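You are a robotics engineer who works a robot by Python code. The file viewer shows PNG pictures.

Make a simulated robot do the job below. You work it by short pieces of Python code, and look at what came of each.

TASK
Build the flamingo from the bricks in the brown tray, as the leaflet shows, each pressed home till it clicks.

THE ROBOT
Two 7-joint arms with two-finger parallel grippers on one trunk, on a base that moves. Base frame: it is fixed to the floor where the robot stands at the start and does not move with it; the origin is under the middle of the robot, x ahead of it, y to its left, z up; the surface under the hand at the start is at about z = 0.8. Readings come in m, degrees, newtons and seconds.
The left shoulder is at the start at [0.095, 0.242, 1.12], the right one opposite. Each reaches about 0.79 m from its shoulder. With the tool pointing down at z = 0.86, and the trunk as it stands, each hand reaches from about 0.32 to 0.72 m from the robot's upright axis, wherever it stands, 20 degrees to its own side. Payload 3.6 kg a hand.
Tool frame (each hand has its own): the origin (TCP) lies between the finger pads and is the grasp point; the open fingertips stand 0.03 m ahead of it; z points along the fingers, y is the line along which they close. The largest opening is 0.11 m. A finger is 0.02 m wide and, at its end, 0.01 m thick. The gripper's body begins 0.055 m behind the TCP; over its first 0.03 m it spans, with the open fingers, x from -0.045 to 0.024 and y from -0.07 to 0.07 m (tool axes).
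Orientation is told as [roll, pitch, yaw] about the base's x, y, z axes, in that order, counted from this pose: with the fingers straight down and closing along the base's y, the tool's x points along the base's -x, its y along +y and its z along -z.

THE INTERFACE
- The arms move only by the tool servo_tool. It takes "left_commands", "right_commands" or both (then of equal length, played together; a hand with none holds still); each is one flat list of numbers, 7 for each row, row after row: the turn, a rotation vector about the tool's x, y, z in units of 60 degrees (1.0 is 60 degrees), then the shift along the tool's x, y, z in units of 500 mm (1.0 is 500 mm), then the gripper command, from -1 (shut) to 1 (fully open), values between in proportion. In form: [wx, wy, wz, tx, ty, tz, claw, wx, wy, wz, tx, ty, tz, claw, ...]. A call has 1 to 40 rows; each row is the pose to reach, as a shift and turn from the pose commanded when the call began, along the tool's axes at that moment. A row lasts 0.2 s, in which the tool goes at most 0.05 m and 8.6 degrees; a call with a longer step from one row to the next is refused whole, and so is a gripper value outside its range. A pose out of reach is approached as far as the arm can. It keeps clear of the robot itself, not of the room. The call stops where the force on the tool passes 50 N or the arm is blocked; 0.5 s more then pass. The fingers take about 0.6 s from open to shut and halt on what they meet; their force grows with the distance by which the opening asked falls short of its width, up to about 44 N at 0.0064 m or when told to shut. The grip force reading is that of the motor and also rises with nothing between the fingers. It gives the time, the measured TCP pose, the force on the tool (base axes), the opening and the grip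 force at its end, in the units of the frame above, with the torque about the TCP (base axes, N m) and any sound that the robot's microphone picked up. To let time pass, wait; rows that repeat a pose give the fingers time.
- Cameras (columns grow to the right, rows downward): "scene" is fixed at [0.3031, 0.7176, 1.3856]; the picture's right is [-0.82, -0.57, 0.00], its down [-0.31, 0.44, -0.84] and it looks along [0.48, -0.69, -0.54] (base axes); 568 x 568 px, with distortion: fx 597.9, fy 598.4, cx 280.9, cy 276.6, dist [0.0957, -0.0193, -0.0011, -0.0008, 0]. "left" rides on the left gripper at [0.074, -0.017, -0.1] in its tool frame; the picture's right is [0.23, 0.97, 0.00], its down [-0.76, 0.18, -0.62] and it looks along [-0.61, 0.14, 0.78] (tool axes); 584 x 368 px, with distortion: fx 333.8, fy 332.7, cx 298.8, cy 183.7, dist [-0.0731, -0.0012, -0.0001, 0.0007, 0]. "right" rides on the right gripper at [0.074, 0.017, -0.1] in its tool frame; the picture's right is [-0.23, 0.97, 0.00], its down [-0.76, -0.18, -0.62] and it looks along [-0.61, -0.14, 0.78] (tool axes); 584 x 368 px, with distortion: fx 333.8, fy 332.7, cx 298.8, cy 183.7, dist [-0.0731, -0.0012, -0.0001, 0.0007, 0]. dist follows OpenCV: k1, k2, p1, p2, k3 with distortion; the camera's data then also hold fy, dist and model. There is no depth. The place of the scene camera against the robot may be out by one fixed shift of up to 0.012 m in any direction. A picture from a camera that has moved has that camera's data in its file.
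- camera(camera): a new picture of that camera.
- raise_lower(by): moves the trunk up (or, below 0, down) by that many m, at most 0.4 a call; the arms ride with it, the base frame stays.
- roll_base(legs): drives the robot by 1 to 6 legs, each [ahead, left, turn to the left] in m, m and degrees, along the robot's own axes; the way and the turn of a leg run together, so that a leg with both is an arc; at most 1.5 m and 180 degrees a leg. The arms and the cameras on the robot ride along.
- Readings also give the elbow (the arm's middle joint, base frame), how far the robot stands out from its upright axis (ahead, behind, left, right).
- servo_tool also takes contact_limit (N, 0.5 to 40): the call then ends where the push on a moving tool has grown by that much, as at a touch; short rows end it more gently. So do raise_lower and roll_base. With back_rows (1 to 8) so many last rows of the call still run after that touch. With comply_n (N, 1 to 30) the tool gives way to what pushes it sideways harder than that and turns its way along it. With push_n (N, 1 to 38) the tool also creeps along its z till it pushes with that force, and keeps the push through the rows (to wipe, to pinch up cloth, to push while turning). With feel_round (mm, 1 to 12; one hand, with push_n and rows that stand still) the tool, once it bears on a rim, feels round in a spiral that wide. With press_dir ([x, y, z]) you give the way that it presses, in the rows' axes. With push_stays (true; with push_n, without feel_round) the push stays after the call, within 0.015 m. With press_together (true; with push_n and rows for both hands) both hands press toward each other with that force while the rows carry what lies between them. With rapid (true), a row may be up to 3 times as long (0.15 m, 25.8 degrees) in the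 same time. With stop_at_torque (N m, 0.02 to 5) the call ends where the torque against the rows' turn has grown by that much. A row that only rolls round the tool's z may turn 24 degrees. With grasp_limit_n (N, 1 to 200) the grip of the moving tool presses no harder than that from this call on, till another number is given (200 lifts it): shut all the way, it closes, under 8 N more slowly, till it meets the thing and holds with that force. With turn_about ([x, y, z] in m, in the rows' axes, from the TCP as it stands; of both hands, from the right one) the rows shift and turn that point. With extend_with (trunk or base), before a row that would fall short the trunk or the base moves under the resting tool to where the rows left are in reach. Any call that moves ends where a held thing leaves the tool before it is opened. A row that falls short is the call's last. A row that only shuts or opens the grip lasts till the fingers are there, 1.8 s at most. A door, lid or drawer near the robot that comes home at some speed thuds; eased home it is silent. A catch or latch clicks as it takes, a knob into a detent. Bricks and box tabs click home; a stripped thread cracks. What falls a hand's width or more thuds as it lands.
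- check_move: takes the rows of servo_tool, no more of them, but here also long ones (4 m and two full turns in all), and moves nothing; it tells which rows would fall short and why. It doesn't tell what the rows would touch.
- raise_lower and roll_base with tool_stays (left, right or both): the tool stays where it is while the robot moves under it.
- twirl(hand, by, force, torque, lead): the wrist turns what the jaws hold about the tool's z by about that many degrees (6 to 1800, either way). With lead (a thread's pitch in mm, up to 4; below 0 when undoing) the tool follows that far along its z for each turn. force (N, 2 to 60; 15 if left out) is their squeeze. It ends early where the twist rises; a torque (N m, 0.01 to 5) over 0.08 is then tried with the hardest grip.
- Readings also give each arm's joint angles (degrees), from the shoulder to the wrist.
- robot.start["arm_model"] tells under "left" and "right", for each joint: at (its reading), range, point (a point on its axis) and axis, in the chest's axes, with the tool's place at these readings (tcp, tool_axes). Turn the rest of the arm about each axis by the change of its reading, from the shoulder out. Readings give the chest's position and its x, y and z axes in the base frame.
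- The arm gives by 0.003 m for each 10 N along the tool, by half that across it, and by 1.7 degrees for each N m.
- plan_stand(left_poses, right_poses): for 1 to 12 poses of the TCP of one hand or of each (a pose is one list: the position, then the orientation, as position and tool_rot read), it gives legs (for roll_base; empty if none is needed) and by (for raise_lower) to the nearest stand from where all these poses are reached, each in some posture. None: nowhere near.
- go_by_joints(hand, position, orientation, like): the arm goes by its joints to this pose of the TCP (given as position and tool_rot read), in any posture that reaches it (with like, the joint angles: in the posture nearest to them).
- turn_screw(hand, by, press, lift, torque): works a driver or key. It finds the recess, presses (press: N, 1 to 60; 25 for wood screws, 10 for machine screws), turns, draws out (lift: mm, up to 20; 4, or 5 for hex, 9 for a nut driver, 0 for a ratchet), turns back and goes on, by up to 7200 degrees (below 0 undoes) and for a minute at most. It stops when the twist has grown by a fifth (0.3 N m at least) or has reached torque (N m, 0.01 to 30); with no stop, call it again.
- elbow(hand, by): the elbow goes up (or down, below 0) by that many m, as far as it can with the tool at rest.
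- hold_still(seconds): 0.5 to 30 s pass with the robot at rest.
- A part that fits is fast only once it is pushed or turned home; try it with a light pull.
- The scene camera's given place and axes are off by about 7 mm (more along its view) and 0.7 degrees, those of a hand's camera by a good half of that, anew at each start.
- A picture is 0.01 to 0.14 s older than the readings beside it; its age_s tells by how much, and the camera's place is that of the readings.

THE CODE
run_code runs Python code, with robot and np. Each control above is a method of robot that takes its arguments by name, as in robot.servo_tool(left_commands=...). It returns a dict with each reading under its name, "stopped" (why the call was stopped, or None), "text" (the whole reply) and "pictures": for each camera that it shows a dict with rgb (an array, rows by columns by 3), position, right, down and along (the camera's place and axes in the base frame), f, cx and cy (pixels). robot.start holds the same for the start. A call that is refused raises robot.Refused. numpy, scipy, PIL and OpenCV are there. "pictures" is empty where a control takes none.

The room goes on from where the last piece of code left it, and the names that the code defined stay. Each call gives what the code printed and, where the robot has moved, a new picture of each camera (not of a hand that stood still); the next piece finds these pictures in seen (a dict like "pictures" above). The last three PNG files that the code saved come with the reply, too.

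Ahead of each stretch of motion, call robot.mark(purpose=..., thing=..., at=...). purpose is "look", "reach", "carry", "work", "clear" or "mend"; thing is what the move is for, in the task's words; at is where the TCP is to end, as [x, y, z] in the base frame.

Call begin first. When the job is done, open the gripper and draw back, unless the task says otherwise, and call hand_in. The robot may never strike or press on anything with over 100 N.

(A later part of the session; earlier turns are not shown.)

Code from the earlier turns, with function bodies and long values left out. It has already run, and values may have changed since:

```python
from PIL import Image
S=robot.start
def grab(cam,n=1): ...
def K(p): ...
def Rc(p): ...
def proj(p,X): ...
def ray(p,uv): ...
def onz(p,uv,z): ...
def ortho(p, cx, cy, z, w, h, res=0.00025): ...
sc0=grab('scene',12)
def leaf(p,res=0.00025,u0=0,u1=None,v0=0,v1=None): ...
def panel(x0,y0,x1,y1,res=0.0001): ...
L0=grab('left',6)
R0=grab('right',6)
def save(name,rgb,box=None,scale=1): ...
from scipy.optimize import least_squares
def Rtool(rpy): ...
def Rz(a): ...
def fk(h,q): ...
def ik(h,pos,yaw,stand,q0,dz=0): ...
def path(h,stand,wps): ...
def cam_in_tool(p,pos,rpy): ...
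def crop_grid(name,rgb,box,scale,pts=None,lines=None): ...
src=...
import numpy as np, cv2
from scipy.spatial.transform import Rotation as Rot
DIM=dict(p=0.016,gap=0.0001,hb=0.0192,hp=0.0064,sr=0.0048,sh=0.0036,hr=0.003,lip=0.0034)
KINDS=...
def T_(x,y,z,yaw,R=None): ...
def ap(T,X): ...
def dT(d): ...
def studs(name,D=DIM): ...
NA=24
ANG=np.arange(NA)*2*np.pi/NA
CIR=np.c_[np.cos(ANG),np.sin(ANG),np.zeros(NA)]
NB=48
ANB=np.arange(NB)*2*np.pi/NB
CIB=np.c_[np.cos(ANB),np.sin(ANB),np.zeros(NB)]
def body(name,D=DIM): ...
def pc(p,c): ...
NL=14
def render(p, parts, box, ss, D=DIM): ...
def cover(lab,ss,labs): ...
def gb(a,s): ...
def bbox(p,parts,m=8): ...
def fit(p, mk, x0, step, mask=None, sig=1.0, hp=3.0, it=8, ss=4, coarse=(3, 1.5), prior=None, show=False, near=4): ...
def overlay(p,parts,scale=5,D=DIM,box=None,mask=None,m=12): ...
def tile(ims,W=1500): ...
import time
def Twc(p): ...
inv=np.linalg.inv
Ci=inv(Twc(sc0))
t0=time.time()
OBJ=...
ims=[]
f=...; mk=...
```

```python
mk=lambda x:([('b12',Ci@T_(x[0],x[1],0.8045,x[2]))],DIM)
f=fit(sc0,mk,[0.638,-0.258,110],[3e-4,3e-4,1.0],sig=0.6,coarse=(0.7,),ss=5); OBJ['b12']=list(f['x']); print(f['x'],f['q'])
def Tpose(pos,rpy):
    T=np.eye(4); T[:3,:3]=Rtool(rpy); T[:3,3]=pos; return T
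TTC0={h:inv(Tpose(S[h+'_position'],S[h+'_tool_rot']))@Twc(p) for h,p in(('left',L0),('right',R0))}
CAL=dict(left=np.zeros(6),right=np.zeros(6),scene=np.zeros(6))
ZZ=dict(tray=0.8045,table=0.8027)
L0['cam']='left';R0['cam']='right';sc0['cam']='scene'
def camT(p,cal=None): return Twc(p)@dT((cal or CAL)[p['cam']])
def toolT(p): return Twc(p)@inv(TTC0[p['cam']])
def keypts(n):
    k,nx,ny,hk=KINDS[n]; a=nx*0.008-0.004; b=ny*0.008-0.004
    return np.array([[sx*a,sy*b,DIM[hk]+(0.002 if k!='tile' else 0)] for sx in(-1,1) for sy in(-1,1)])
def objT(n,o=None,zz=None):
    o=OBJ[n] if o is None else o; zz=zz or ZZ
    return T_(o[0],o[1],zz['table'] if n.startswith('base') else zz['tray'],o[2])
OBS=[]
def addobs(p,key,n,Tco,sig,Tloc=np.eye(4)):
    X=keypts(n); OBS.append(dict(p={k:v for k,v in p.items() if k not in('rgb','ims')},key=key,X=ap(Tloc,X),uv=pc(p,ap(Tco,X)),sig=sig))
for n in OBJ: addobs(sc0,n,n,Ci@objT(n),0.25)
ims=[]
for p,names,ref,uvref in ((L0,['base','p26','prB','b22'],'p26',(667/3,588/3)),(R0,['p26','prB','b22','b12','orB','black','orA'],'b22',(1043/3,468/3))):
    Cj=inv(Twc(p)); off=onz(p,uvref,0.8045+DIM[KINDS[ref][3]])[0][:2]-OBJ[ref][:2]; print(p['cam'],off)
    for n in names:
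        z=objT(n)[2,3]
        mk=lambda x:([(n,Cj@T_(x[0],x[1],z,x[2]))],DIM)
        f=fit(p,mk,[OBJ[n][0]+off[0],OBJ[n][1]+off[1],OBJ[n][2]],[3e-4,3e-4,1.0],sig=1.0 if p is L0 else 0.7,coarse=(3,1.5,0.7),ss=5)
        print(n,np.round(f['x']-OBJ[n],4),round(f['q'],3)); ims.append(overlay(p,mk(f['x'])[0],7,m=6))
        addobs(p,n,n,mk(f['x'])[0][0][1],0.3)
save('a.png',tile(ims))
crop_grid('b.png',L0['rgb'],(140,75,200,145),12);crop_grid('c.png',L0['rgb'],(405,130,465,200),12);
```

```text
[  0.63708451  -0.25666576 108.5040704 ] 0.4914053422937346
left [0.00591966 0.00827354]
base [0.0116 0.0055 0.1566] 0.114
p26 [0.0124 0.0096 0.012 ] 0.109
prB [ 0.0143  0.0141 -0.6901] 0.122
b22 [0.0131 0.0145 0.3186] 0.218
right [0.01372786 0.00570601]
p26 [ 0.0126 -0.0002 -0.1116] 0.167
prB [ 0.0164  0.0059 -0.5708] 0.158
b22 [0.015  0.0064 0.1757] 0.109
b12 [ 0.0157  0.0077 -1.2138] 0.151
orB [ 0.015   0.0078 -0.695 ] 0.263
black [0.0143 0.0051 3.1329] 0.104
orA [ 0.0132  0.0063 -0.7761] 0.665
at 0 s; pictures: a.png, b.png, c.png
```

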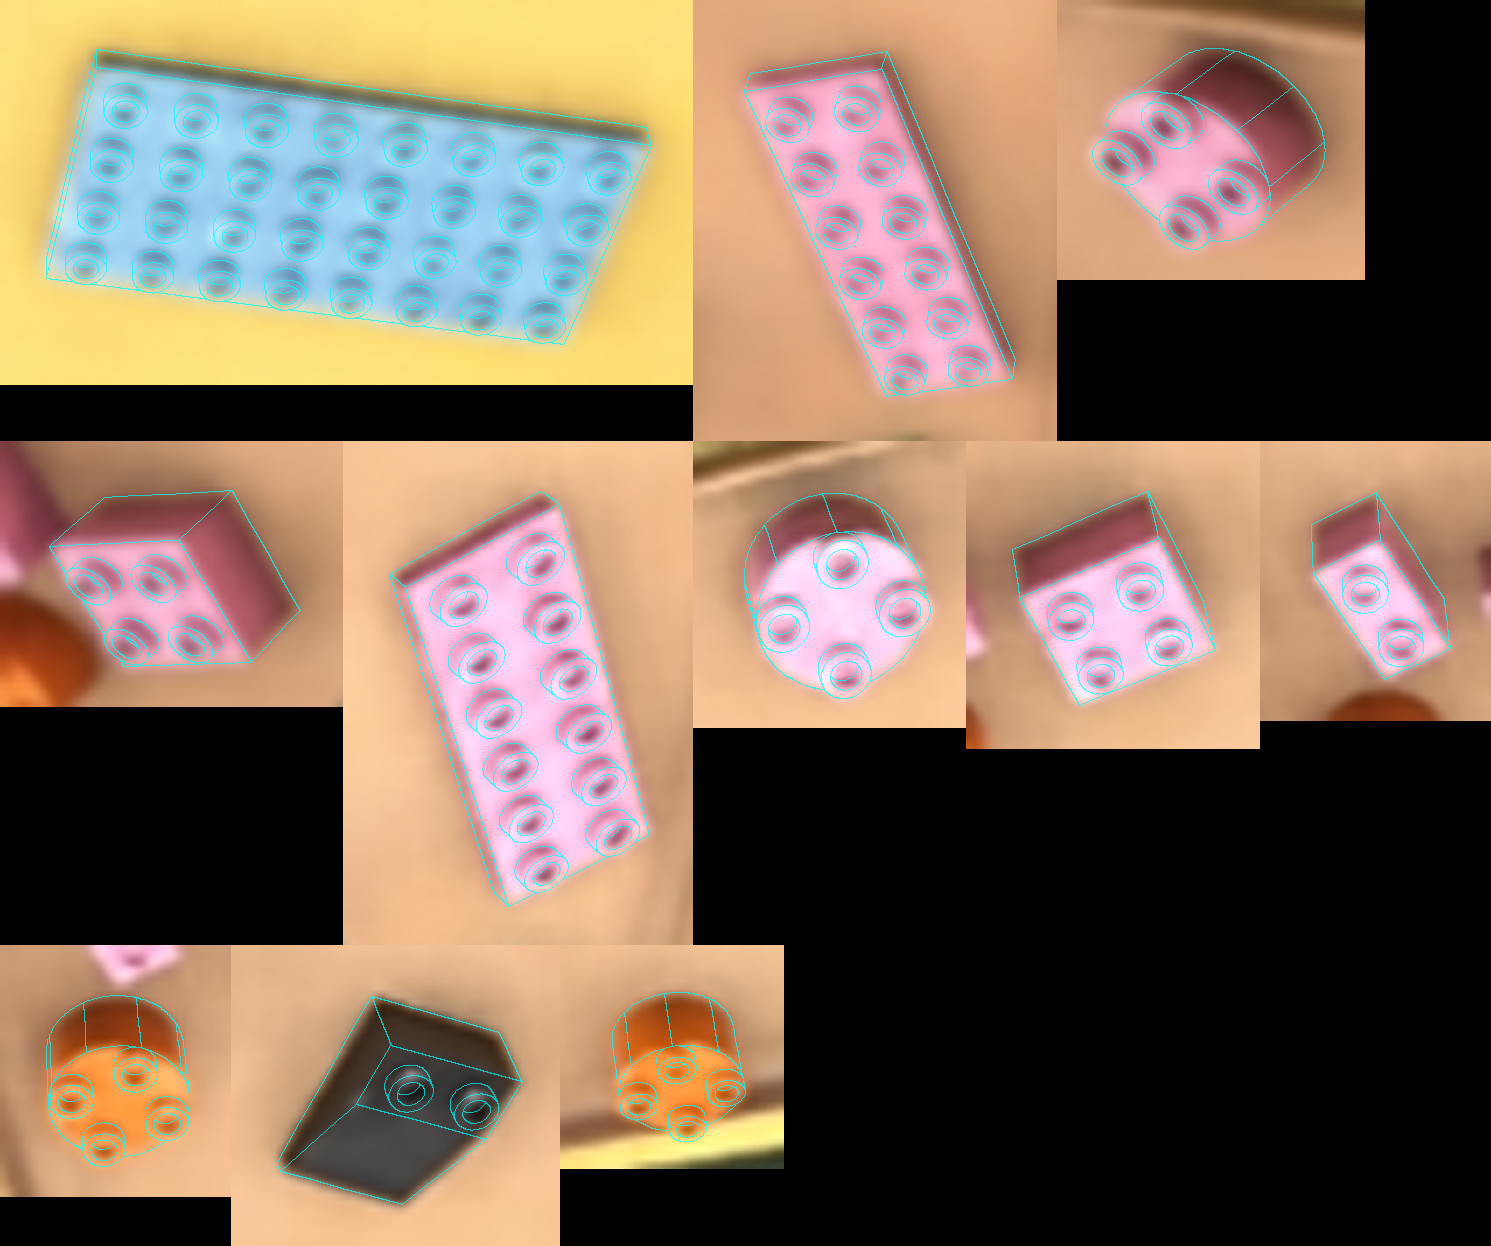

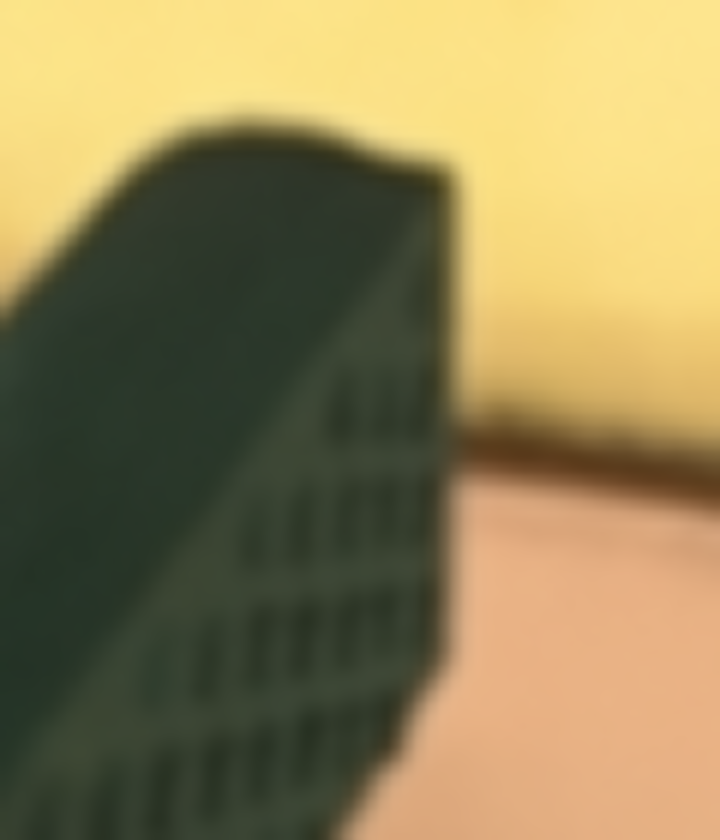

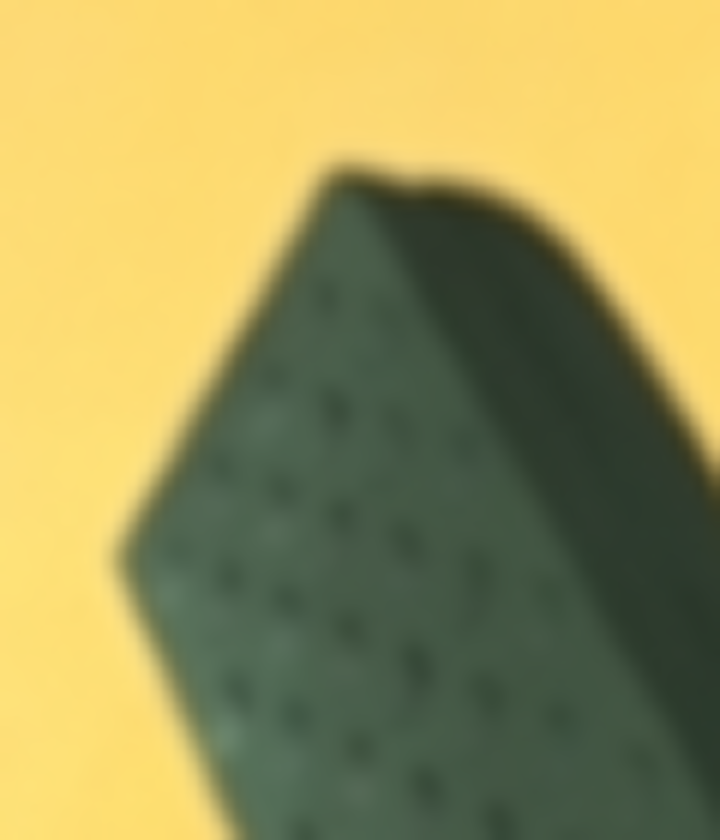

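```python
FING=[('left',0.11,[[177.75,88.1],[177.2,129.9],[432.0,142.4],[413.7,176.2]],0.6),('right',0.11,[[175.8,143],[193.8,176],[421.8,92],[421.8,132.5]],1.0)]
PIC={'left':L0,'right':R0}
MISC=dict(pw=0.0097)
EXTRA=[]
def BA(verbose=True):
    keys=sorted({o['key'] for o in OBS}); cams=['left','right','scene']
    groups=sorted({o.get('grp') for o in OBS if o.get('grp')})
    x0=np.r_[np.concatenate([CAL[c] for c in cams]),ZZ['tray'],ZZ['table'],MISC['pw'],np.concatenate([np.array(OBJ[k])*[1,1,0.001] for k in keys]),np.zeros(6*len(groups))]
    def un(x):
        cal={c:x[6*i:6*i+6] for i,c in enumerate(cams)}; zz=dict(tray=x[18],table=x[19])
        ob={k:x[21+3*i:24+3*i]*[1,1,1000] for i,k in enumerate(keys)}; b=21+3*len(keys)
        return cal,zz,ob,{g:x[b+6*i:b+6*i+6] for i,g in enumerate(groups)}
    def res(x,sep=False):
        cal,zz,ob,gr=un(x); R=[]
        CT={}
        for o in OBS:
            p=o['p']; kk=(p['cam'],tuple(p['position']),o.get('grp'))
            if kk not in CT:
                if p['cam']=='scene': CT[kk]=inv(camT(p,cal))
                else: CT[kk]=inv(toolT(p)@(dT(gr[o['grp']]) if o.get('grp') else np.eye(4))@TTC0[p['cam']]@dT(cal[p['cam']]))
            R.append(((pc(p,ap(CT[kk]@objT(o['key'],ob[o['key']],zz),o['X']))-o['uv'])/o['sig']).ravel())
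        for h,w,uv,s in FING:
            X=np.array([[sx*x[20],sy*w/2,0.03] for sy in(-1,1) for sx in (1,-1)])
            R.append(((pc(PIC[h],ap(inv(TTC0[h]@dT(cal[h])),X))-uv)/s).ravel())
        if sep: return R
        for c in cams: R.append(cal[c]/(([0.003]*3+[0.005]*3) if c!='scene' else ([0.01]*3+[0.01]*3)))
        for g in groups: R.append(gr[g]/(np.array([0.0003]*3+[0.0015]*3)*(1 if not g.startswith('start') else 6)))
        R.append([(x[20]-0.0097)/0.0005,(zz['tray']-zz['table']-0.003)/0.003])
        for e_ in EXTRA: R.append(e_(cal,zz,ob))
        return np.concatenate(R)
    s=least_squares(res,x0,x_scale=0.001,loss='soft_l1',f_scale=2.0,max_nfev=30)
    cal,zz,ob,gr=un(s.x); CAL.update(cal); ZZ.update(zz); OBJ.update({k:list(v) for k,v in ob.items()}); MISC['pw']=s.x[20]; MISC['gr']=gr
    sd=np.sqrt(np.diag(inv(s.jac.T@s.jac)))
    if verbose:
        for i,c in enumerate(cams): print(c,np.round(cal[c][:3]*1e3,2),np.round(np.degrees(cal[c][3:]),2),'sd',np.round(sd[6*i:6*i+3]*1e3,2),np.round(np.degrees(sd[6*i+3:6*i+6]),2))
        print('z',np.round([zz['tray'],zz['table'],s.x[20]],4),np.round(sd[18:21]*1e3,2))
        R=res(s.x,True); print('rms',[(o['p']['cam'][0],o['key'],round(float(np.sqrt((r**2).mean())),1)) for o,r in zip(OBS,R) if np.sqrt((r**2).mean())>1.5],[np.round(r,1) for r in R[len(OBS):]])
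np.set_printoptions(suppress=True,linewidth=160)
BA()
for k,v in OBJ.items(): print(k,np.round(v,4))
print((TTC0['left']@dT(CAL['left']))[:3,3])
save('a.png',ortho(dict(sc0,position=camT(sc0)[:3,3],right=camT(sc0)[:3,0],down=camT(sc0)[:3,1],along=camT(sc0)[:3,2]),0.68,-0.06,ZZ['tray']+0.012,0.56,0.4,0.0004))
```

```text
left [-1.84 -1.02  6.03] [ 0.04 -0.44 -0.16] sd [0.29 0.37 0.35] [0.13 0.09 0.08]
right [ 1.22  0.67 -0.71] [ 0.1  -0.08  0.04] sd [0.37 0.43 0.58] [0.12 0.1  0.1 ]
scene [-5.99  3.25 11.6 ] [ 0.11 -0.61  0.09] sd [2.34 2.02 1.58] [0.08 0.13 0.08]
z [0.7994 0.795  0.0097] [1.23 1.09 0.13]
rms [] [array([ 0.3,  0. ,  0.2, -0.2, -0. , -0.1, -0.7,  0.3]), array([ 0. ,  0.8, -0.4,  0.6, -0.2, -0.5,  0.5, -0.8])]
base [  0.6427   0.2784 -86.8288]
green [ 0.7735  0.1069 31.0188]
p26 [ 0.6822  0.0972 23.9437]
b24 [ 0.743   0.0223 -9.1581]
prA [  0.7295  -0.0576 -17.5919]
white [  0.6261  -0.0231 -51.7391]
tile [ 0.626  -0.101  52.4951]
black [  0.7107  -0.1357 -31.8539]
purple [ 0.8182 -0.1271  3.9899]
orA [ 0.833  -0.2277 44.9789]
orB [ 0.7057 -0.2577 15.9682]
b22 [ 0.6691 -0.2075 14.8216]
b12 [  0.656   -0.2488 107.5716]
prB [ 0.5765 -0.1706 40.484 ]
[ 0.07095969 -0.01865955 -0.09606066]
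at 0 s; pictures: a.png
```

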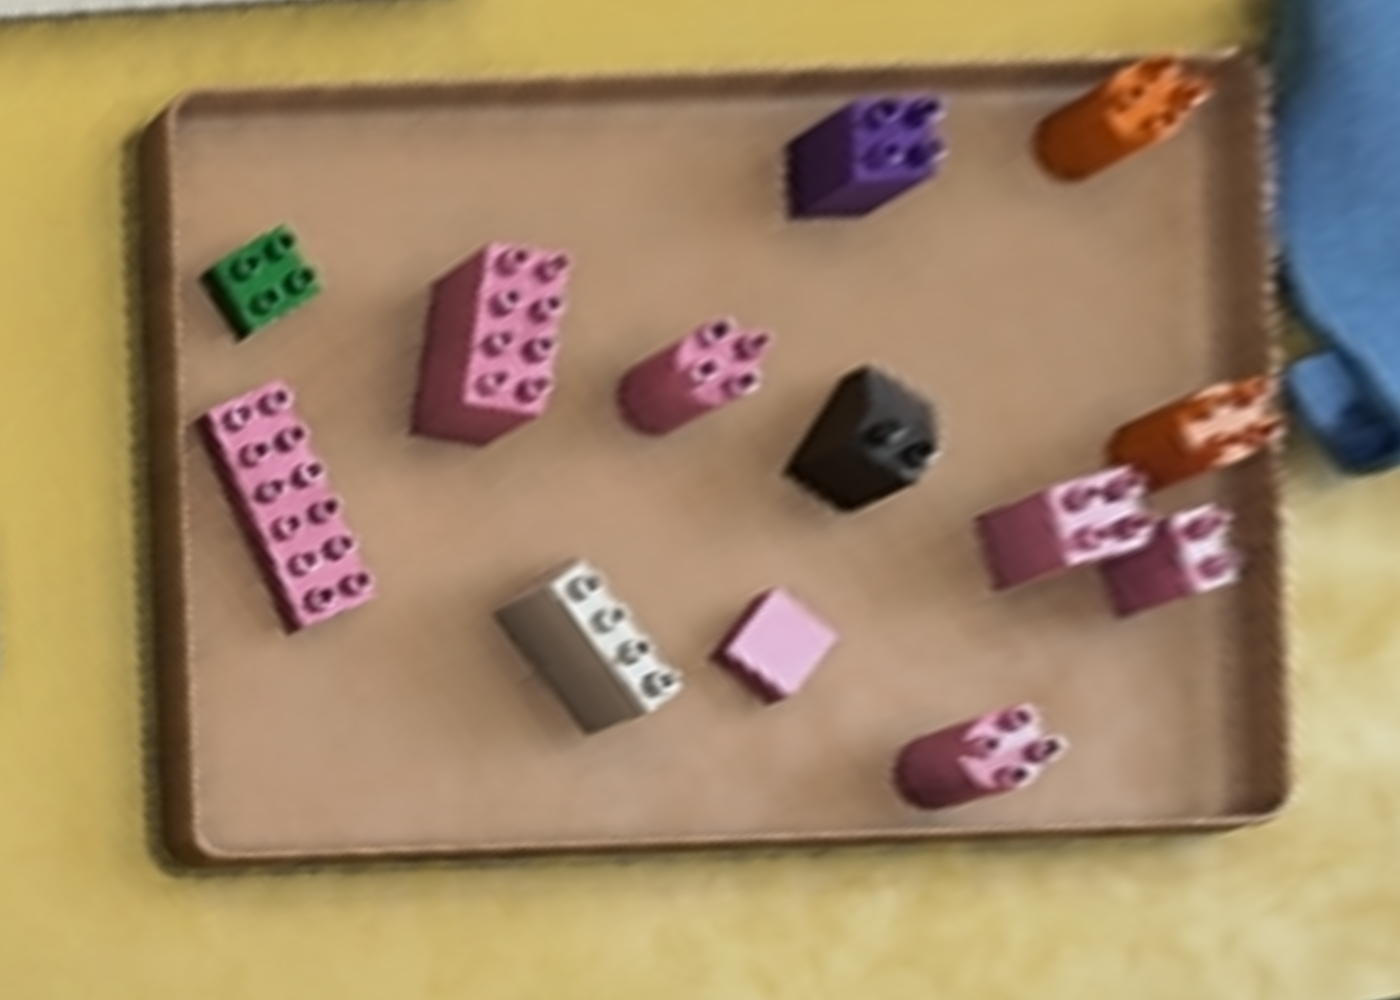

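```python
def TTC(h='left'): return TTC0[h]@dT(CAL[h])
def ray_c(p,uv):
    n=cv2.undistortPointsIter(np.asarray(uv,float).reshape(-1,1,2),K(p),np.asarray(p['dist'],float),None,None,(3,50,1e-10)).reshape(-1,2)
    return np.c_[n,np.ones(len(n))]
T=TTC(); uv=(np.array([[533,266],[485,256],[458,265],[420,310],[390,345],[335,350],[250,445],[200,490],[115,580],[1300,433],[1340,440],[1375,480],[1410,540],[1465,572],[1560,710]])-1)/3
d=ray_c(L0,uv)@T[:3,:3].T; t=(0.0097-T[0,3])/d[:,0]; print(np.round((T[:3,3]+d*t[:,None])*1000,1))
def onzc(p,uv,z):
    T=camT(p); d=ray_c(p,uv)@T[:3,:3].T; return T[:3,3]+d*((z-T[2,3])/d[:,2])[:,None]
# tray rim: corners in two cameras
for z in (0.805,0.81,0.815):
    print(z,onzc(sc0,[[393,389],[493,254],[219,317],[346,215]],z)[:,:2].round(4).tolist(),onzc(R0,[[274,98],[322,240]],z)[:,:2].round(4).tolist(),onzc(L0,[[262,128]],z)[:,:2].round(4).tolist())
```

```text
[[  9.7 -55.2  29.8]
 [  9.7 -61.6  29.9]
 [  9.7 -63.7  25.8]
 [  9.7 -63.5  12.3]
 [  9.7 -63.3   3.3]
 [  9.7 -68.1   0.1]
 [  9.7 -67.7 -19. ]
 [  9.7 -68.3 -26.6]
 [  9.7 -68.5 -39.1]
 [  9.7  55.1  28.7]
 [  9.7  61.9  29.4]
 [  9.7  63.7  19.5]
 [  9.7  63.1   5.4]
 [  9.7  69.    0.5]
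 [  9.7  69.7 -23.2]]
0.805 [[0.5435, 0.1321], [0.5551, -0.3003], [0.8457, 0.1421], [0.8605, -0.2873]] [[0.5572, -0.2938], [0.8605, -0.284]] [[0.5395, 0.1381]]
0.81 [[0.5414, 0.1372], [0.553, -0.2915], [0.8411, 0.1471], [0.8557, -0.2786]] [[0.5552, -0.2928], [0.8549, -0.2832]] [[0.5367, 0.1381]]
0.815 [[0.5394, 0.1423], [0.5509, -0.2826], [0.8364, 0.1521], [0.8509, -0.2698]] [[0.5531, -0.2919], [0.8493, -0.2824]] [[0.5338, 0.1381]]
at 0 s; pictures: none, as the robot has not moved
```

```python
def outline(n):
    k,nx,ny,_=KINDS[n]
    if k=='round': P=CIB*0.016
    else:
        c=np.array([[-1,-1,0],[1,-1,0],[1,1,0],[-1,1,0]])*[nx*0.008,ny*0.008,0]
        s=np.linspace(0,1,30)[None,:,None]; P=(c[:,None]*(1-s)+np.roll(c,-1,0)[:,None]*s).reshape(-1,3)
    return ap(objT(n),P)[:,:2]
rimc=np.array([[0.538,0.139],[0.555,-0.292],[0.858,-0.280],[0.843,0.149]])
s=np.linspace(0,1,400)[None,:,None]; RIM=(rimc[:,None]*(1-s)+np.roll(rimc,-1,0)[:,None]*s).reshape(-1,2)
def clear(c,yaw,w,others):
    out={}
    for n in others+['rim']:
        P=(RIM if n=='rim' else outline(n))-c; P=P@Rz(yaw)[:2,:2]
        dx=np.maximum(np.abs(P[:,0])-0.01,0); dy=np.maximum(np.abs(np.abs(P[:,1])-(w/2+0.005))-0.005,0)
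        out[n]=np.hypot(dx,dy).min()
    n=min(out,key=out.get); return n,round(out[n]*1e3,1)
order=['orB','green','orA','p26','b24','white','b22','prA','prB','b12','black','tile']
for i,n in enumerate(order):
    oth=order[i+1:]+['purple']
    ys=range(-90,90,15) if KINDS[n][0]=='round' else [OBJ[n][2],OBJ[n][2]-90]
    print(n,[(round(y),)+clear(np.array(OBJ[n][:2]),y,0.044 if n!='white' else 0.076,oth) for y in ys])
src2=r'''
from scipy.interpolate import PchipInterpolator
LAST={}
def note(r,show=True):
    LAST.update({k:v for k,v in r.items() if k!='pictures'})
    if show:
        extra=[l for l in r['text'].split('\n') if not any(l.startswith(k) for k in('t:','left_position','left_tool_rot','left_ft_force:','left_wrist_torque:','left_grip','left_joint','left_elbow','right_','trunk travel','robot x','stands out','chest '))]
        print('t',r.get('t'),r.get('left_position'),r.get('left_tool_rot'),'F',r.get('left_ft_force'),'M',r.get('left_wrist_torque'),'w',r.get('left_grip_width'),r.get('left_grip_force'),'stopped',r['stopped'],extra)
    return r
def cur():
    return toolT(dict(robot.camera(camera='left')['pictures']['left'],cam='left'))
def yaw_of(T): return np.degrees(np.arctan2(-T[1,0],-T[0,0]))
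def claw(w): return float(np.clip(w/0.055-1,-1,1))
def to_rows(T0,Ts,ws):
    rows=[]
    for T,w in zip(Ts,ws):
        D=inv(T0)@T
        rows+=list(Rot.from_matrix(D[:3,:3]).as_rotvec(degrees=True)/60)+list(D[:3,3]/0.5)+[claw(w)]
    return [float(v) for v in rows]
def plan(T0,w0,wps,v=0.036,om=7.0):
    # wps: (x,y,z,yaw,width); a smooth path with eased ends
    y0=yaw_of(T0); y0+=360*round((STATE['yaw']-y0)/360)
    Q=np.array([[*T0[:3,3],y0,w0]]+[list(q) for q in wps],float)
    d=np.maximum(np.maximum(np.linalg.norm(np.diff(Q[:,:3],axis=0),axis=1)/v,np.abs(np.diff(Q[:,3]))/om),0.3)
    s=np.r_[0,np.cumsum(d)]; f=PchipInterpolator(s,Q,axis=0)
    u=np.linspace(0,s[-1],800); Z=f(u)
    dd=np.maximum(np.linalg.norm(np.diff(Z[:,:3],axis=0),axis=1)/v,np.abs(np.diff(Z[:,3]))/om)+1e-6; a=np.r_[0,np.cumsum(dd)]
    Ltot=a[-1]; ta=min(2.5,np.sqrt(Ltot*2.5)); n=int(np.ceil(max(Ltot+ta,2*ta)))
    tt=np.linspace(0,n,2000); vel=np.minimum(1,np.minimum(tt,n-tt)/ta); pos=np.cumsum(vel); pos*=Ltot/pos[-1]
    Z=f(np.interp(np.interp(np.arange(1,n+1),tt,pos),a,u)); Z[-1]=Q[-1]
    tilt=Rot.from_matrix(T0[:3,:3]@Rtool([0,0,y0]).T).as_rotvec()
    Ts=[]
    for i,z in enumerate(Z):
        T=Tpose(z[:3],[0,0,z[3]]); T[:3,:3]=Rot.from_rotvec(tilt*max(0,1-(i+1)/min(n,5))).as_matrix()@T[:3,:3]; Ts.append(T)
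    return Ts,list(Z[:,4]),Z
def go(wps,check=True,dry=False,v=0.036,om=7.0,tail=(),**kw):
    T0=cur(); Ts,ws,Z=plan(T0,STATE['w'],wps,v,om)
    for w in tail: Ts.append(Ts[-1]); ws.append(w)
    rows=to_rows(T0,Ts,ws)
    assert len(Ts)<=40,len(Ts)
    if check or dry:
        c=robot.check_move(left_commands=rows)
        if dry: print(len(Ts),c['text']); return Z
        if 'short' in c['text'] and 'no row' not in c['text'].lower(): print(c['text']); raise RuntimeError('would fall short')
    r=robot.servo_tool(left_commands=rows,**kw); STATE.update(w=ws[-1],yaw=Z[-1,3]); return note(r)
'''
exec(src2); STATE=dict(w=0.11,yaw=0.0)
print(go([(0.45,0.1,1.05,10,0.11)],dry=True))
```

```text
orB [(-90, 'b12', np.float64(0.1)), (-75, 'b12', np.float64(4.2)), (-60, 'rim', np.float64(4.5)), (-45, 'rim', np.float64(0.0)), (-30, 'rim', np.float64(0.0)), (-15, 'rim', np.float64(0.0)), (0, 'rim', np.float64(0.0)), (15, 'rim', np.float64(0.0)), (30, 'rim', np.float64(0.0)), (45, 'rim', np.float64(0.0)), (60, 'b12', np.float64(0.0)), (75, 'b12', np.float64(0.6))]
green [(31, 'rim', np.float64(7.0)), (-59, 'p26', np.float64(8.9))]
orA [(-90, 'rim', np.float64(0.0)), (-75, 'rim', np.float64(0.0)), (-60, 'rim', np.float64(0.0)), (-45, 'rim', np.float64(0.0)), (-30, 'rim', np.float64(0.0)), (-15, 'rim', np.float64(4.2)), (0, 'rim', np.float64(12.1)), (15, 'rim', np.float64(6.2)), (30, 'rim', np.float64(0.0)), (45, 'rim', np.float64(0.0)), (60, 'rim', np.float64(0.0)), (75, 'rim', np.float64(0.0))]
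p26 [(24, 'rim', np.float64(13.1)), (-66, 'rim', np.float64(25.2))]
b24 [(-9, 'prA', np.float64(33.1)), (-99, 'prA', np.float64(58.3))]
white [(-52, 'tile', np.float64(31.7)), (-142, 'tile', np.float64(24.4))]
b22 [(15, 'b12', np.float64(0.0)), (-75, 'b12', np.float64(18.4))]
prA [(-90, 'black', np.float64(41.8)), (-75, 'black', np.float64(34.0)), (-60, 'black', np.float64(28.3)), (-45, 'black', np.float64(26.8)), (-30, 'black', np.float64(28.3)), (-15, 'black', np.float64(26.8)), (0, 'black', np.float64(27.8)), (15, 'black', np.float64(31.1)), (30, 'black', np.float64(36.4)), (45, 'black', np.float64(43.3)), (60, 'black', np.float64(51.0)), (75, 'black', np.float64(48.4))]
prB [(-90, 'rim', np.float64(0.0)), (-75, 'rim', np.float64(0.0)), (-60, 'rim', np.float64(0.0)), (-45, 'rim', np.float64(0.0)), (-30, 'rim', np.float64(0.8)), (-15, 'rim', np.float64(7.2)), (0, 'rim', np.float64(15.0)), (15, 'rim', np.float64(9.4)), (30, 'rim', np.float64(2.5)), (45, 'rim', np.float64(0.0)), (60, 'rim', np.float64(0.0)), (75, 'rim', np.float64(0.0))]
b12 [(108, 'rim', np.float64(21.1)), (18, 'rim', np.float64(5.7))]
black [(-32, 'tile', np.float64(64.5)), (-122, 'tile', np.float64(40.7))]
tile [(52, 'rim', np.float64(47.5)), (-38, 'rim', np.float64(50.4))]
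6 every row is in reach
[[ 0.38391774  0.153356    1.1099548   0.66741303  0.11      ]
 [ 0.39594691  0.14364343  1.09904103  2.36625444  0.11      ]
 [ 0.41498006  0.12827573  1.08177273  5.05424498  0.11      ]
 [ 0.43400118  0.11291773  1.06451533  7.74053753  0.11      ]
 [ 0.4460063   0.10322458  1.05362338  9.43598295  0.11      ]
 [ 0.45        0.1         1.05       10.          0.11      ]]
at 0 s; pictures: scene
```

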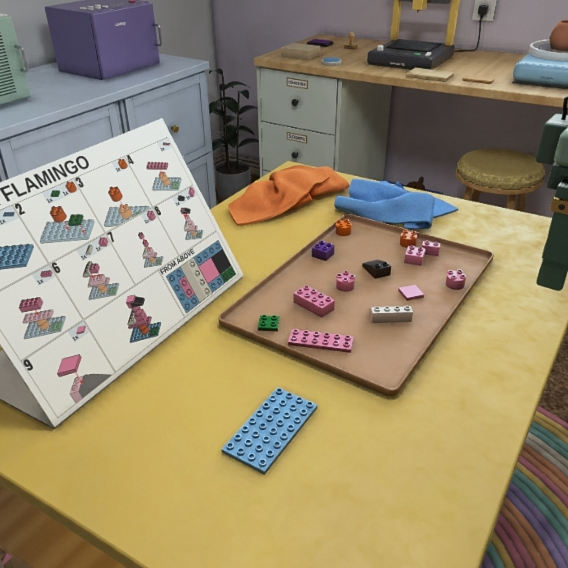

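```python
th=np.radians(-30); V=np.array([[np.sin(th),-(1-np.cos(th))],[1-np.cos(th),np.sin(th)]])/th
al=np.linalg.solve(V,[0.135,-0.21]); print(al)
robot.mark(purpose='reach',thing='orange round brick',at=[0.542,-0.264,1.114])
r=robot.roll_base(legs=[[float(al[0]),float(al[1]),-30.0]]); print(r['text']); note(r,False); STATE['yaw']=-30
```

```text
[ 0.18687943 -0.16983729]
t: 3.1
left_position: [0.5428, -0.2684, 1.1168]
left_tool_rot: [0.3, 0.0, -29.7]
left_ft_force: [0.0, -0.3, 0.4]
left_wrist_torque: [0.0, -0.02, 0.0]
left_grip_width: 0.11
left_grip_force: 0.1
left_joint angles: [140.3, 42.2, -96.7, 120.2, 161.3, -113.7, 114.7]
left_elbow: [0.603, 0.0143, 1.2741]
right_position: [0.4117, -0.6403, 1.1427]
right_tool_rot: [-0.2, -0.2, -29.8]
right_ft_force: [0.0, -0.4, 0.5]
right_wrist_torque: [0.03, 0.01, 0.01]
right_grip_width: 0.1101
right_grip_force: 0.1
right_joint angles: [139.1, 47.9, -99.0, 104.6, -106.9, 127.5, -167.7]
right_elbow: [0.1535, -0.7432, 1.2561]
trunk travel left (down, up): [-0.237, 0.526]
robot x, y, heading: [0.1363, -0.2135, -29.8]
stands out: [0.508, 0.328, 0.494, 0.523]
chest position: [0.2002, -0.2503, 1.1288]
chest axes: [[0.8485, -0.4858, -0.21], [0.4969, 0.8678, 0.0004], [0.182, -0.1047, 0.9777]]
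at 3 s; pictures: scene, right, left
```

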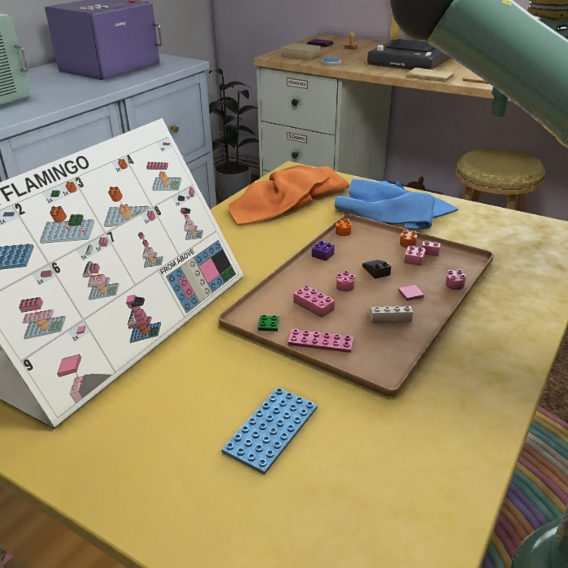

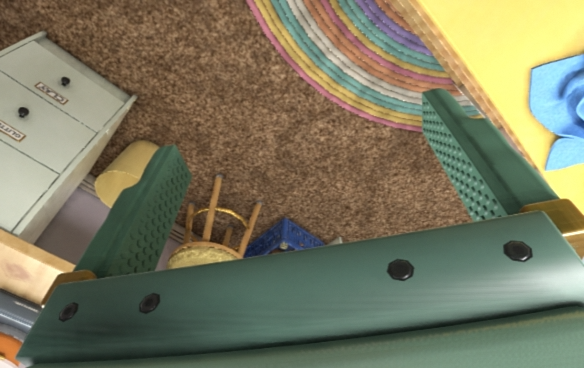

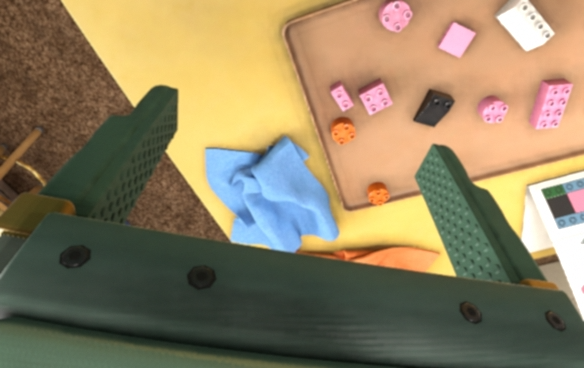

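```python
def fmask(p,w,dil=3):
    H,W=p['rgb'].shape[:2]; m=np.zeros((H,W),np.uint8); Tct=inv(TTC())
    def hull(xs,ys,zs):
        P=np.array([[x,y,z] for x in xs for y in ys for z in zs]); c=ap(Tct,P); c=c[c[:,2]>0.02]
        cv2.fillConvexPoly(m,cv2.convexHull(np.round(pc(p,c)*16).astype(np.int32)),1,8,4)
    for s in(-1,1):
        hull([-0.0097,0.0097],[s*w/2,s*(w/2+0.009)],[0.03,0.0])
        hull([-0.0105,0.0105],[s*w/2,s*(w/2+0.0145)],[0.002,-0.02])
        hull([-0.012,0.012],[s*w/2,s*(w/2+0.016)],[-0.02,-0.05])
        hull([-0.014,0.014],[s*(w/2-0.002),s*(w/2+0.022)],[-0.04,-0.055])
    cv2.fillConvexPoly(m,np.array([[0,205],[584,287],[584,368],[0,368]],np.int32),1)
    m=cv2.dilate(m,cv2.getStructuringElement(cv2.MORPH_ELLIPSE,(2*dil+1,2*dil+1)))
    m[:2]=1;m[:,:2]=1;m[:,-2:]=1
    return m==0
PICS=[]
def snap(n=3):
    p=grab('left',n); p['cam']='left'; p.pop('ims'); p['w']=LAST['left_grip_width']; p['mask']=fmask(p,p['w']); p['id']='g%d'%len(PICS); PICS.append(p); return p
def objmask(p,parts,dil=2):
    H,W=p['rgb'].shape[:2]; m=np.zeros((H,W),np.uint8)
    for n,T in parts:
        c=ap(T,np.concatenate([f[0] for f in body(n)]+[s+CIR*0.0047+[0,0,0.004] for s in studs(n)]))
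        if c[:,2].min()<0.02 or np.abs(c[:,:2]/c[:,2:]).min(0).max()>1.2: continue
        cv2.fillConvexPoly(m,cv2.convexHull(np.round(pc(p,c)*16).astype(np.int32)),1,8,4)
    return cv2.dilate(m,cv2.getStructuringElement(cv2.MORPH_ELLIPSE,(2*dil+1,2*dil+1)))==0
INTRAY=[n for n in OBJ if n!='base']
def visfrac(p,n,T,mask):
    c=ap(T,np.array([[x,y,DIM[KINDS[n][3]]] for x in np.linspace(-1,1,7)*KINDS[n][1]*0.008 for y in np.linspace(-1,1,7)*KINDS[n][2]*0.008]))
    if c[:,2].min()<0.02 or np.abs(c[:,:2]/c[:,2:]).max()>1.3: return 0
    uv=np.round(pc(p,c)).astype(int); ok=(uv[:,0]>=0)&(uv[:,0]<584)&(uv[:,1]>=0)&(uv[:,1]<368)
    return mask[uv[ok,1],uv[ok,0]].sum()/len(uv)
def look(p,names=None,add=True,minvis=0.75,coarse=(2,0.8),extra_mask=None,scale=5,must=()):
    Cj=inv(camT(p)); ims=[]; out={}
    for n in (names or INTRAY):
        m=p['mask']&objmask(p,[(k,Cj@objT(k)) for k in INTRAY if k!=n and np.linalg.norm((Cj@objT(k))[:3,3])<np.linalg.norm((Cj@objT(n))[:3,3])])
        if extra_mask is not None: m=m&extra_mask
        vf=visfrac(p,n,Cj@objT(n),m)
        if vf<minvis and n not in must: continue
        z=objT(n)[2,3]; dist=np.linalg.norm((Cj@objT(n))[:3,3])
        mk=lambda x:([(n,Cj@T_(x[0],x[1],z+x[3],x[2]))],DIM)
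        st=dist*0.0007
        f=fit(p,mk,list(OBJ[n])+[0],[st,st,st*2500,st],mask=m,sig=1.05,coarse=coarse,ss=4,prior=[0.01,0.01,10,0.0007])
        d=f['x']-np.r_[OBJ[n],0]; out[n]=f['x']
        print(n,'d mm',np.round(d[[0,1,3]]*1e3,2),'dyaw',round(d[2],2),'q',round(f['q'],2),'vis',round(vf,2))
        ims.append(overlay(p,mk(f['x'])[0],scale,m=6,mask=m))
        if add and f['q']<0.45:
            addobs(p,n,n,mk(f['x'])[0][0][1],0.3 if vf>0.9 else 0.5); OBS[-1]['grp']=p['id']
    if ims: save('fit.png',tile(ims))
    return out
for o in OBS:
    if o['p']['cam']!='scene': o['grp']='start'+o['p']['cam']
p=snap(); look(p); BA()
for k,v in OBJ.items(): print(k,np.round(v,4))
```

```text
b24 d mm [ 2.94 -2.77  1.49] dyaw -0.19 q 0.15 vis 1.0
prA d mm [ 4.11 -1.04 -0.74] dyaw -0.73 q 0.17 vis 1.0
white d mm [ 3.49 -1.48  1.06] dyaw -0.85 q 0.11 vis 0.92
tile d mm [ 2.6  -1.34  1.59] dyaw -0.32 q 0.08 vis 1.0
black d mm [ 2.93 -1.05  1.23] dyaw 0.82 q 0.1 vis 1.0
orA d mm [ 2.74 -1.59 -0.  ] dyaw 1.35 q 0.52 vis 1.0
orB d mm [ 2.72 -0.66  0.54] dyaw 1.3 q 0.19 vis 1.0
b22 d mm [ 2.62 -0.92  1.08] dyaw -0.15 q 0.09 vis 1.0
b12 d mm [ 2.66 -0.52  1.15] dyaw -1.02 q 0.06 vis 1.0
prB d mm [ 3.68 -0.46 -0.3 ] dyaw 0.28 q 0.17 vis 0.84
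left [-2.73 -0.89  6.17] [ 0.11 -0.14 -0.13] sd [0.48 0.48 0.37] [0.18 0.16 0.11]
right [ 0.97  0.42 -0.81] [-0.02  0.03 -0.11] sd [0.76 0.69 0.61] [0.25 0.24 0.18]
scene [-7.89  0.42 12.  ] [ 0.04 -0.63  0.13] sd [2.83 2.07 1.81] [0.08 0.15 0.1 ]
z [0.8005 0.7963 0.0097] [1.18 1.26 0.13]
rms [] [array([ 0.5, -0.2,  0.1, -0.2,  0. ,  0.1, -0.7,  0.4]), array([ 0. ,  0.4, -0.5,  0.2, -0.1, -0.1,  0.5, -0.5])]
base [  0.6454   0.2787 -86.8549]
green [ 0.7762  0.107  30.9902]
p26 [ 0.6849  0.0973 23.9681]
b24 [ 0.7457  0.0224 -9.2108]
prA [  0.732   -0.0574 -17.9658]
white [  0.6288  -0.0227 -52.2585]
tile [ 0.6284 -0.1005 52.3838]
black [  0.7132  -0.1351 -31.3375]
purple [ 0.8206 -0.1267  3.9644]
orA [ 0.8353 -0.2269 44.9469]
orB [ 0.7079 -0.2568 16.63  ]
b22 [ 0.6715 -0.2069 14.8167]
b12 [  0.6583  -0.2479 107.0898]
prB [ 0.579  -0.1701 40.5574]
at 3 s; pictures: fit.png
```

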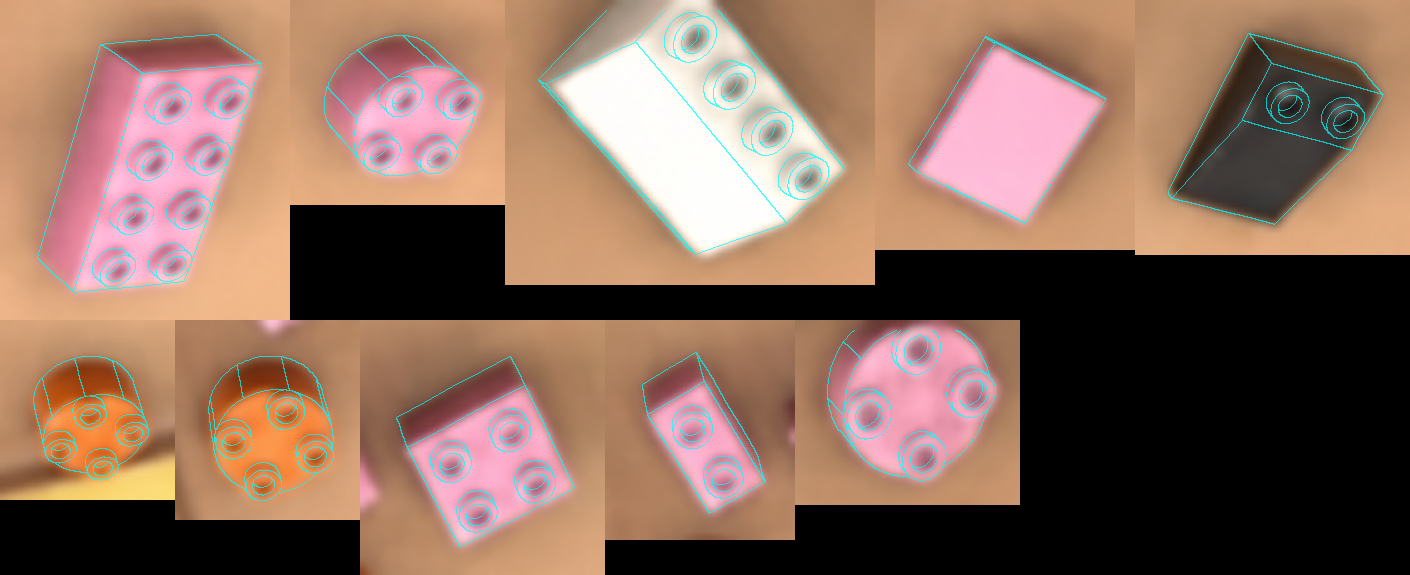

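```python
o=OBJ['orB']
robot.mark(purpose='reach',thing='orange round brick',at=[o[0],o[1],0.8375])
r=go([(o[0]-0.012,o[1]-0.001,0.93,-70,0.048),(o[0],o[1],0.868,-72,0.044)])
print(LAST['left_joint angles'],LAST['chest position'])
p=snap(); look(p,must=['orB']); BA()
print(np.round(OBJ['orB'],4),toolT(p)[:3,3])
im=p['rgb'].copy(); im[~p['mask']]=im[~p['mask']]*0.6+[90,0,0]; save('a.png',im,None,2)
```

```text
t 6.5 [0.7054, -0.2549, 0.868] [-0.1, 0.2, -71.6] F [-0.7, 0.0, -0.4] M [-0.02, 0.01, 0.0] w 0.0443 0.0 stopped None ["left joints allow a turn about the tool's z of: [240.0, -130.0]"]
[90.3, 48.6, -86.4, 101.3, 114.3, -104.5, 43.7] [0.1995, -0.2494, 1.1289]
orA d mm [ 1.39 -0.72  1.64] dyaw 0.5 q 0.49 vis 1.0
orB d mm [0.09 0.46 1.91] dyaw -7.17 q 0.88 vis 1.0
b12 d mm [ 1.37 -1.08  0.6 ] dyaw 0.49 q 0.1 vis 1.0
left [-2.5  -1.46  6.05] [-0.12 -0.23 -0.12] sd [0.37 0.34 0.36] [0.12 0.12 0.1 ]
right [ 0.98  0.4  -0.82] [-0.03  0.02 -0.11] sd [0.76 0.69 0.61] [0.25 0.24 0.18]
scene [-7.55 -1.08 12.69] [ 0.03 -0.68  0.17] sd [2.84 1.54 1.62] [0.07 0.14 0.09]
z [0.8009 0.7967 0.0097] [0.67 0.86 0.13]
rms [] [array([ 0.5,  0.1,  0.3, -0.1,  0.2, -0. , -0.6,  0.2]), array([ 0.1,  0.4, -0.5,  0.2, -0. , -0.2,  0.5, -0.5])]
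[ 0.7092 -0.2578 16.6038] [ 0.70712356 -0.25557259  0.86791482]
at 7 s; pictures: scene, right, left, fit.png, a.png
```

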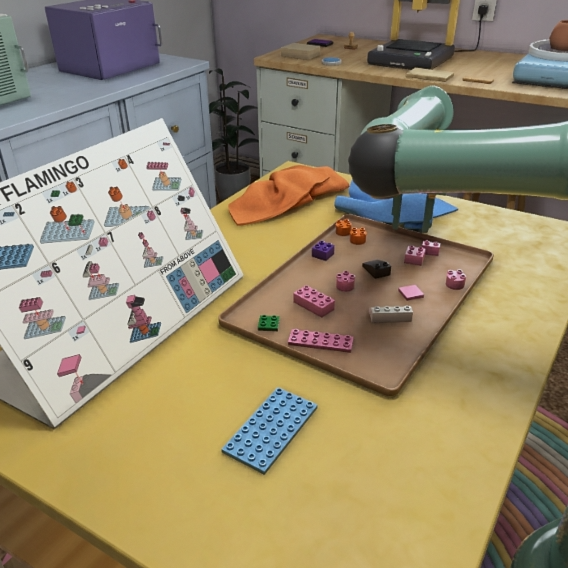

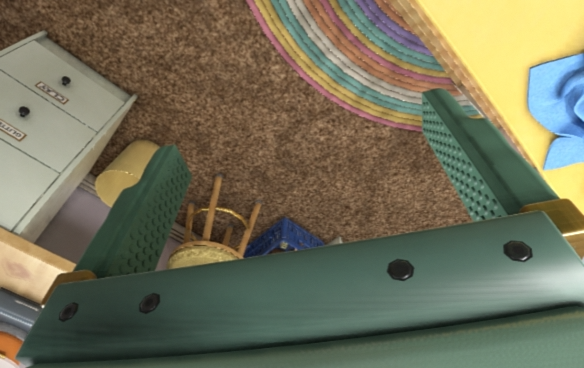

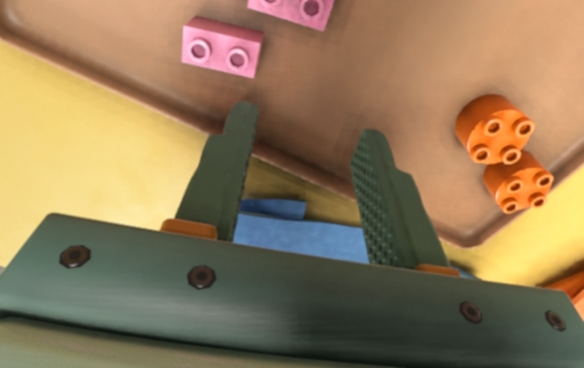

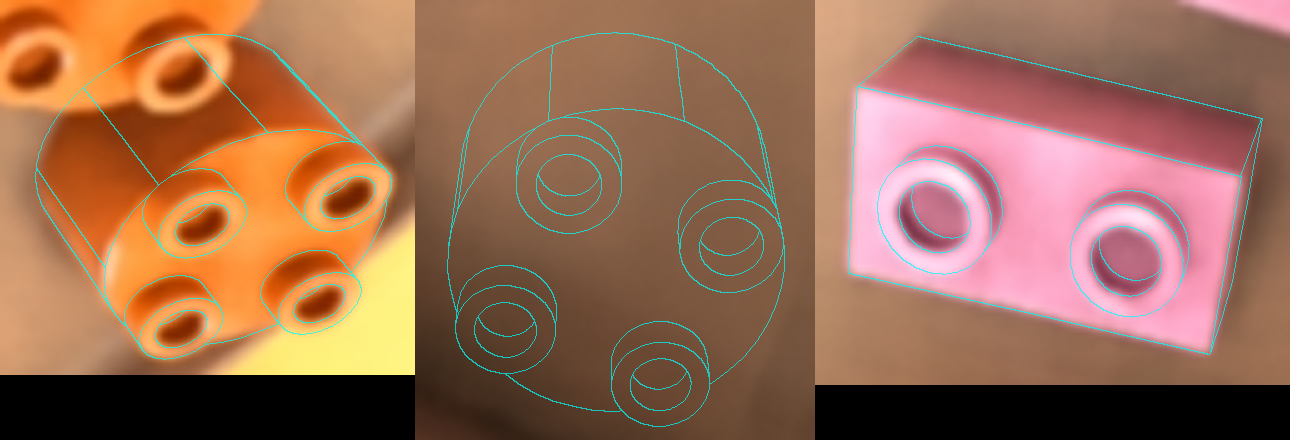

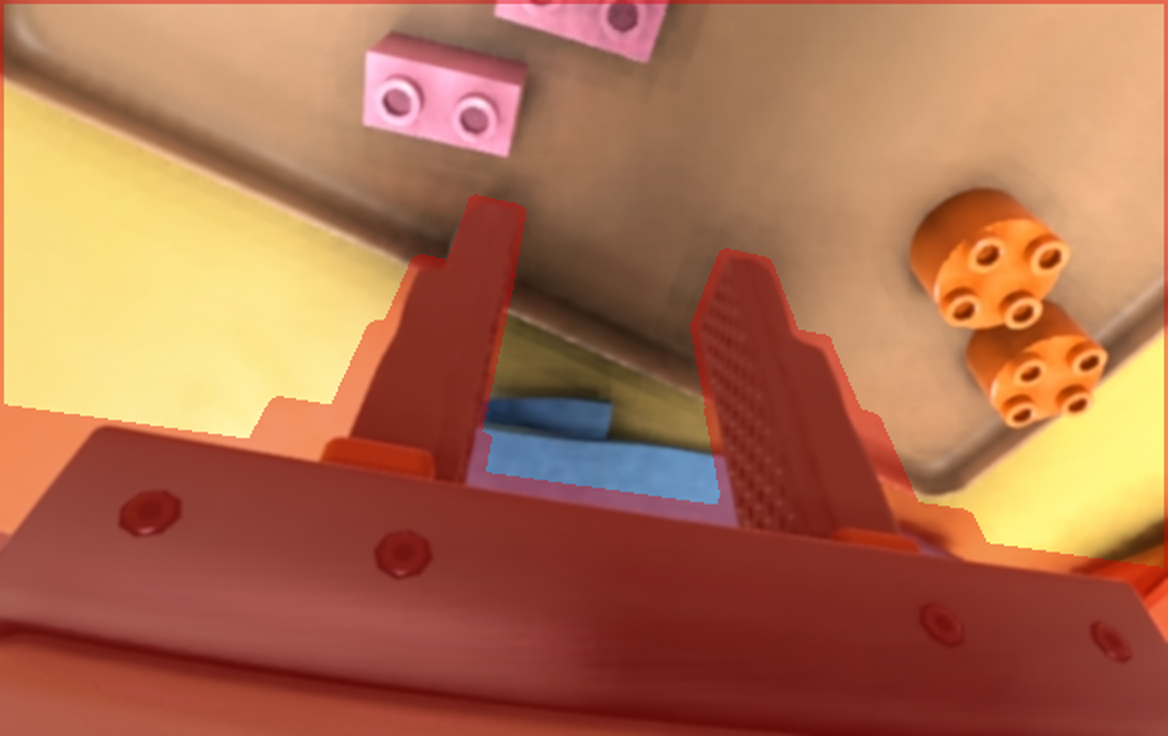

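```python
r=robot.camera(camera='left'); print(r['text']); 
print(toolT(dict(r['pictures']['left'],cam='left')).round(4))
sc1=grab('scene',4); sc1['cam']='scene'
save('a.png',np.hstack([crop_grid(None,sc0['rgb'],(210,190,510,480),3),crop_grid(None,sc1['rgb'],(210,190,510,480),3)]))
g=onzc(p,[503,142],ZZ['tray']+0.0232)[0]; print(g)
OBJ['orB_old']=OBJ['orB']
for o in OBS:
    if o['key']=='orB': o['key']='orB_old'
Cj=inv(camT(p)); best=None
for y in (0,30,60):
    mk=lambda x:([('orB',Cj@T_(x[0],x[1],ZZ['tray'],x[2]))],DIM)
    f=fit(p,mk,[g[0],g[1],y],[1.5e-4,1.5e-4,0.4],mask=p['mask'],sig=1.05,coarse=(3,1.5))
    print(f['x'],f['q'])
    if best is None or f['q']<best['q']: best=f
OBJ['orB']=list(best['x']); look(p,['orB','orA']); print(OBJ['orA'])
```

```text
taken
[[-0.315   0.9491 -0.0002  0.7071]
 [ 0.9491  0.315  -0.0022 -0.2556]
 [-0.0021 -0.0008 -1.      0.8679]
 [ 0.      0.      0.      1.    ]]
[ 0.79652451 -0.21337233  0.8240868 ]
[  0.79631     -0.21370464 -14.55050607] 0.9123134301395801
[ 0.79645262 -0.2136166  29.68858784] 0.2327973311059043
[ 0.79629936 -0.21368928 75.47484866] 0.9124734341516142
orB d mm [-0.56  0.08  0.62] dyaw -0.01 q 0.23 vis 1.0
orA d mm [0.5  0.1  0.88] dyaw 0.57 q 0.25 vis 1.0
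[np.float64(0.8366778346221692), np.float64(-0.22803957494828736), np.float64(44.93749841734583)]
at 7 s; pictures: a.png, fit.png
```

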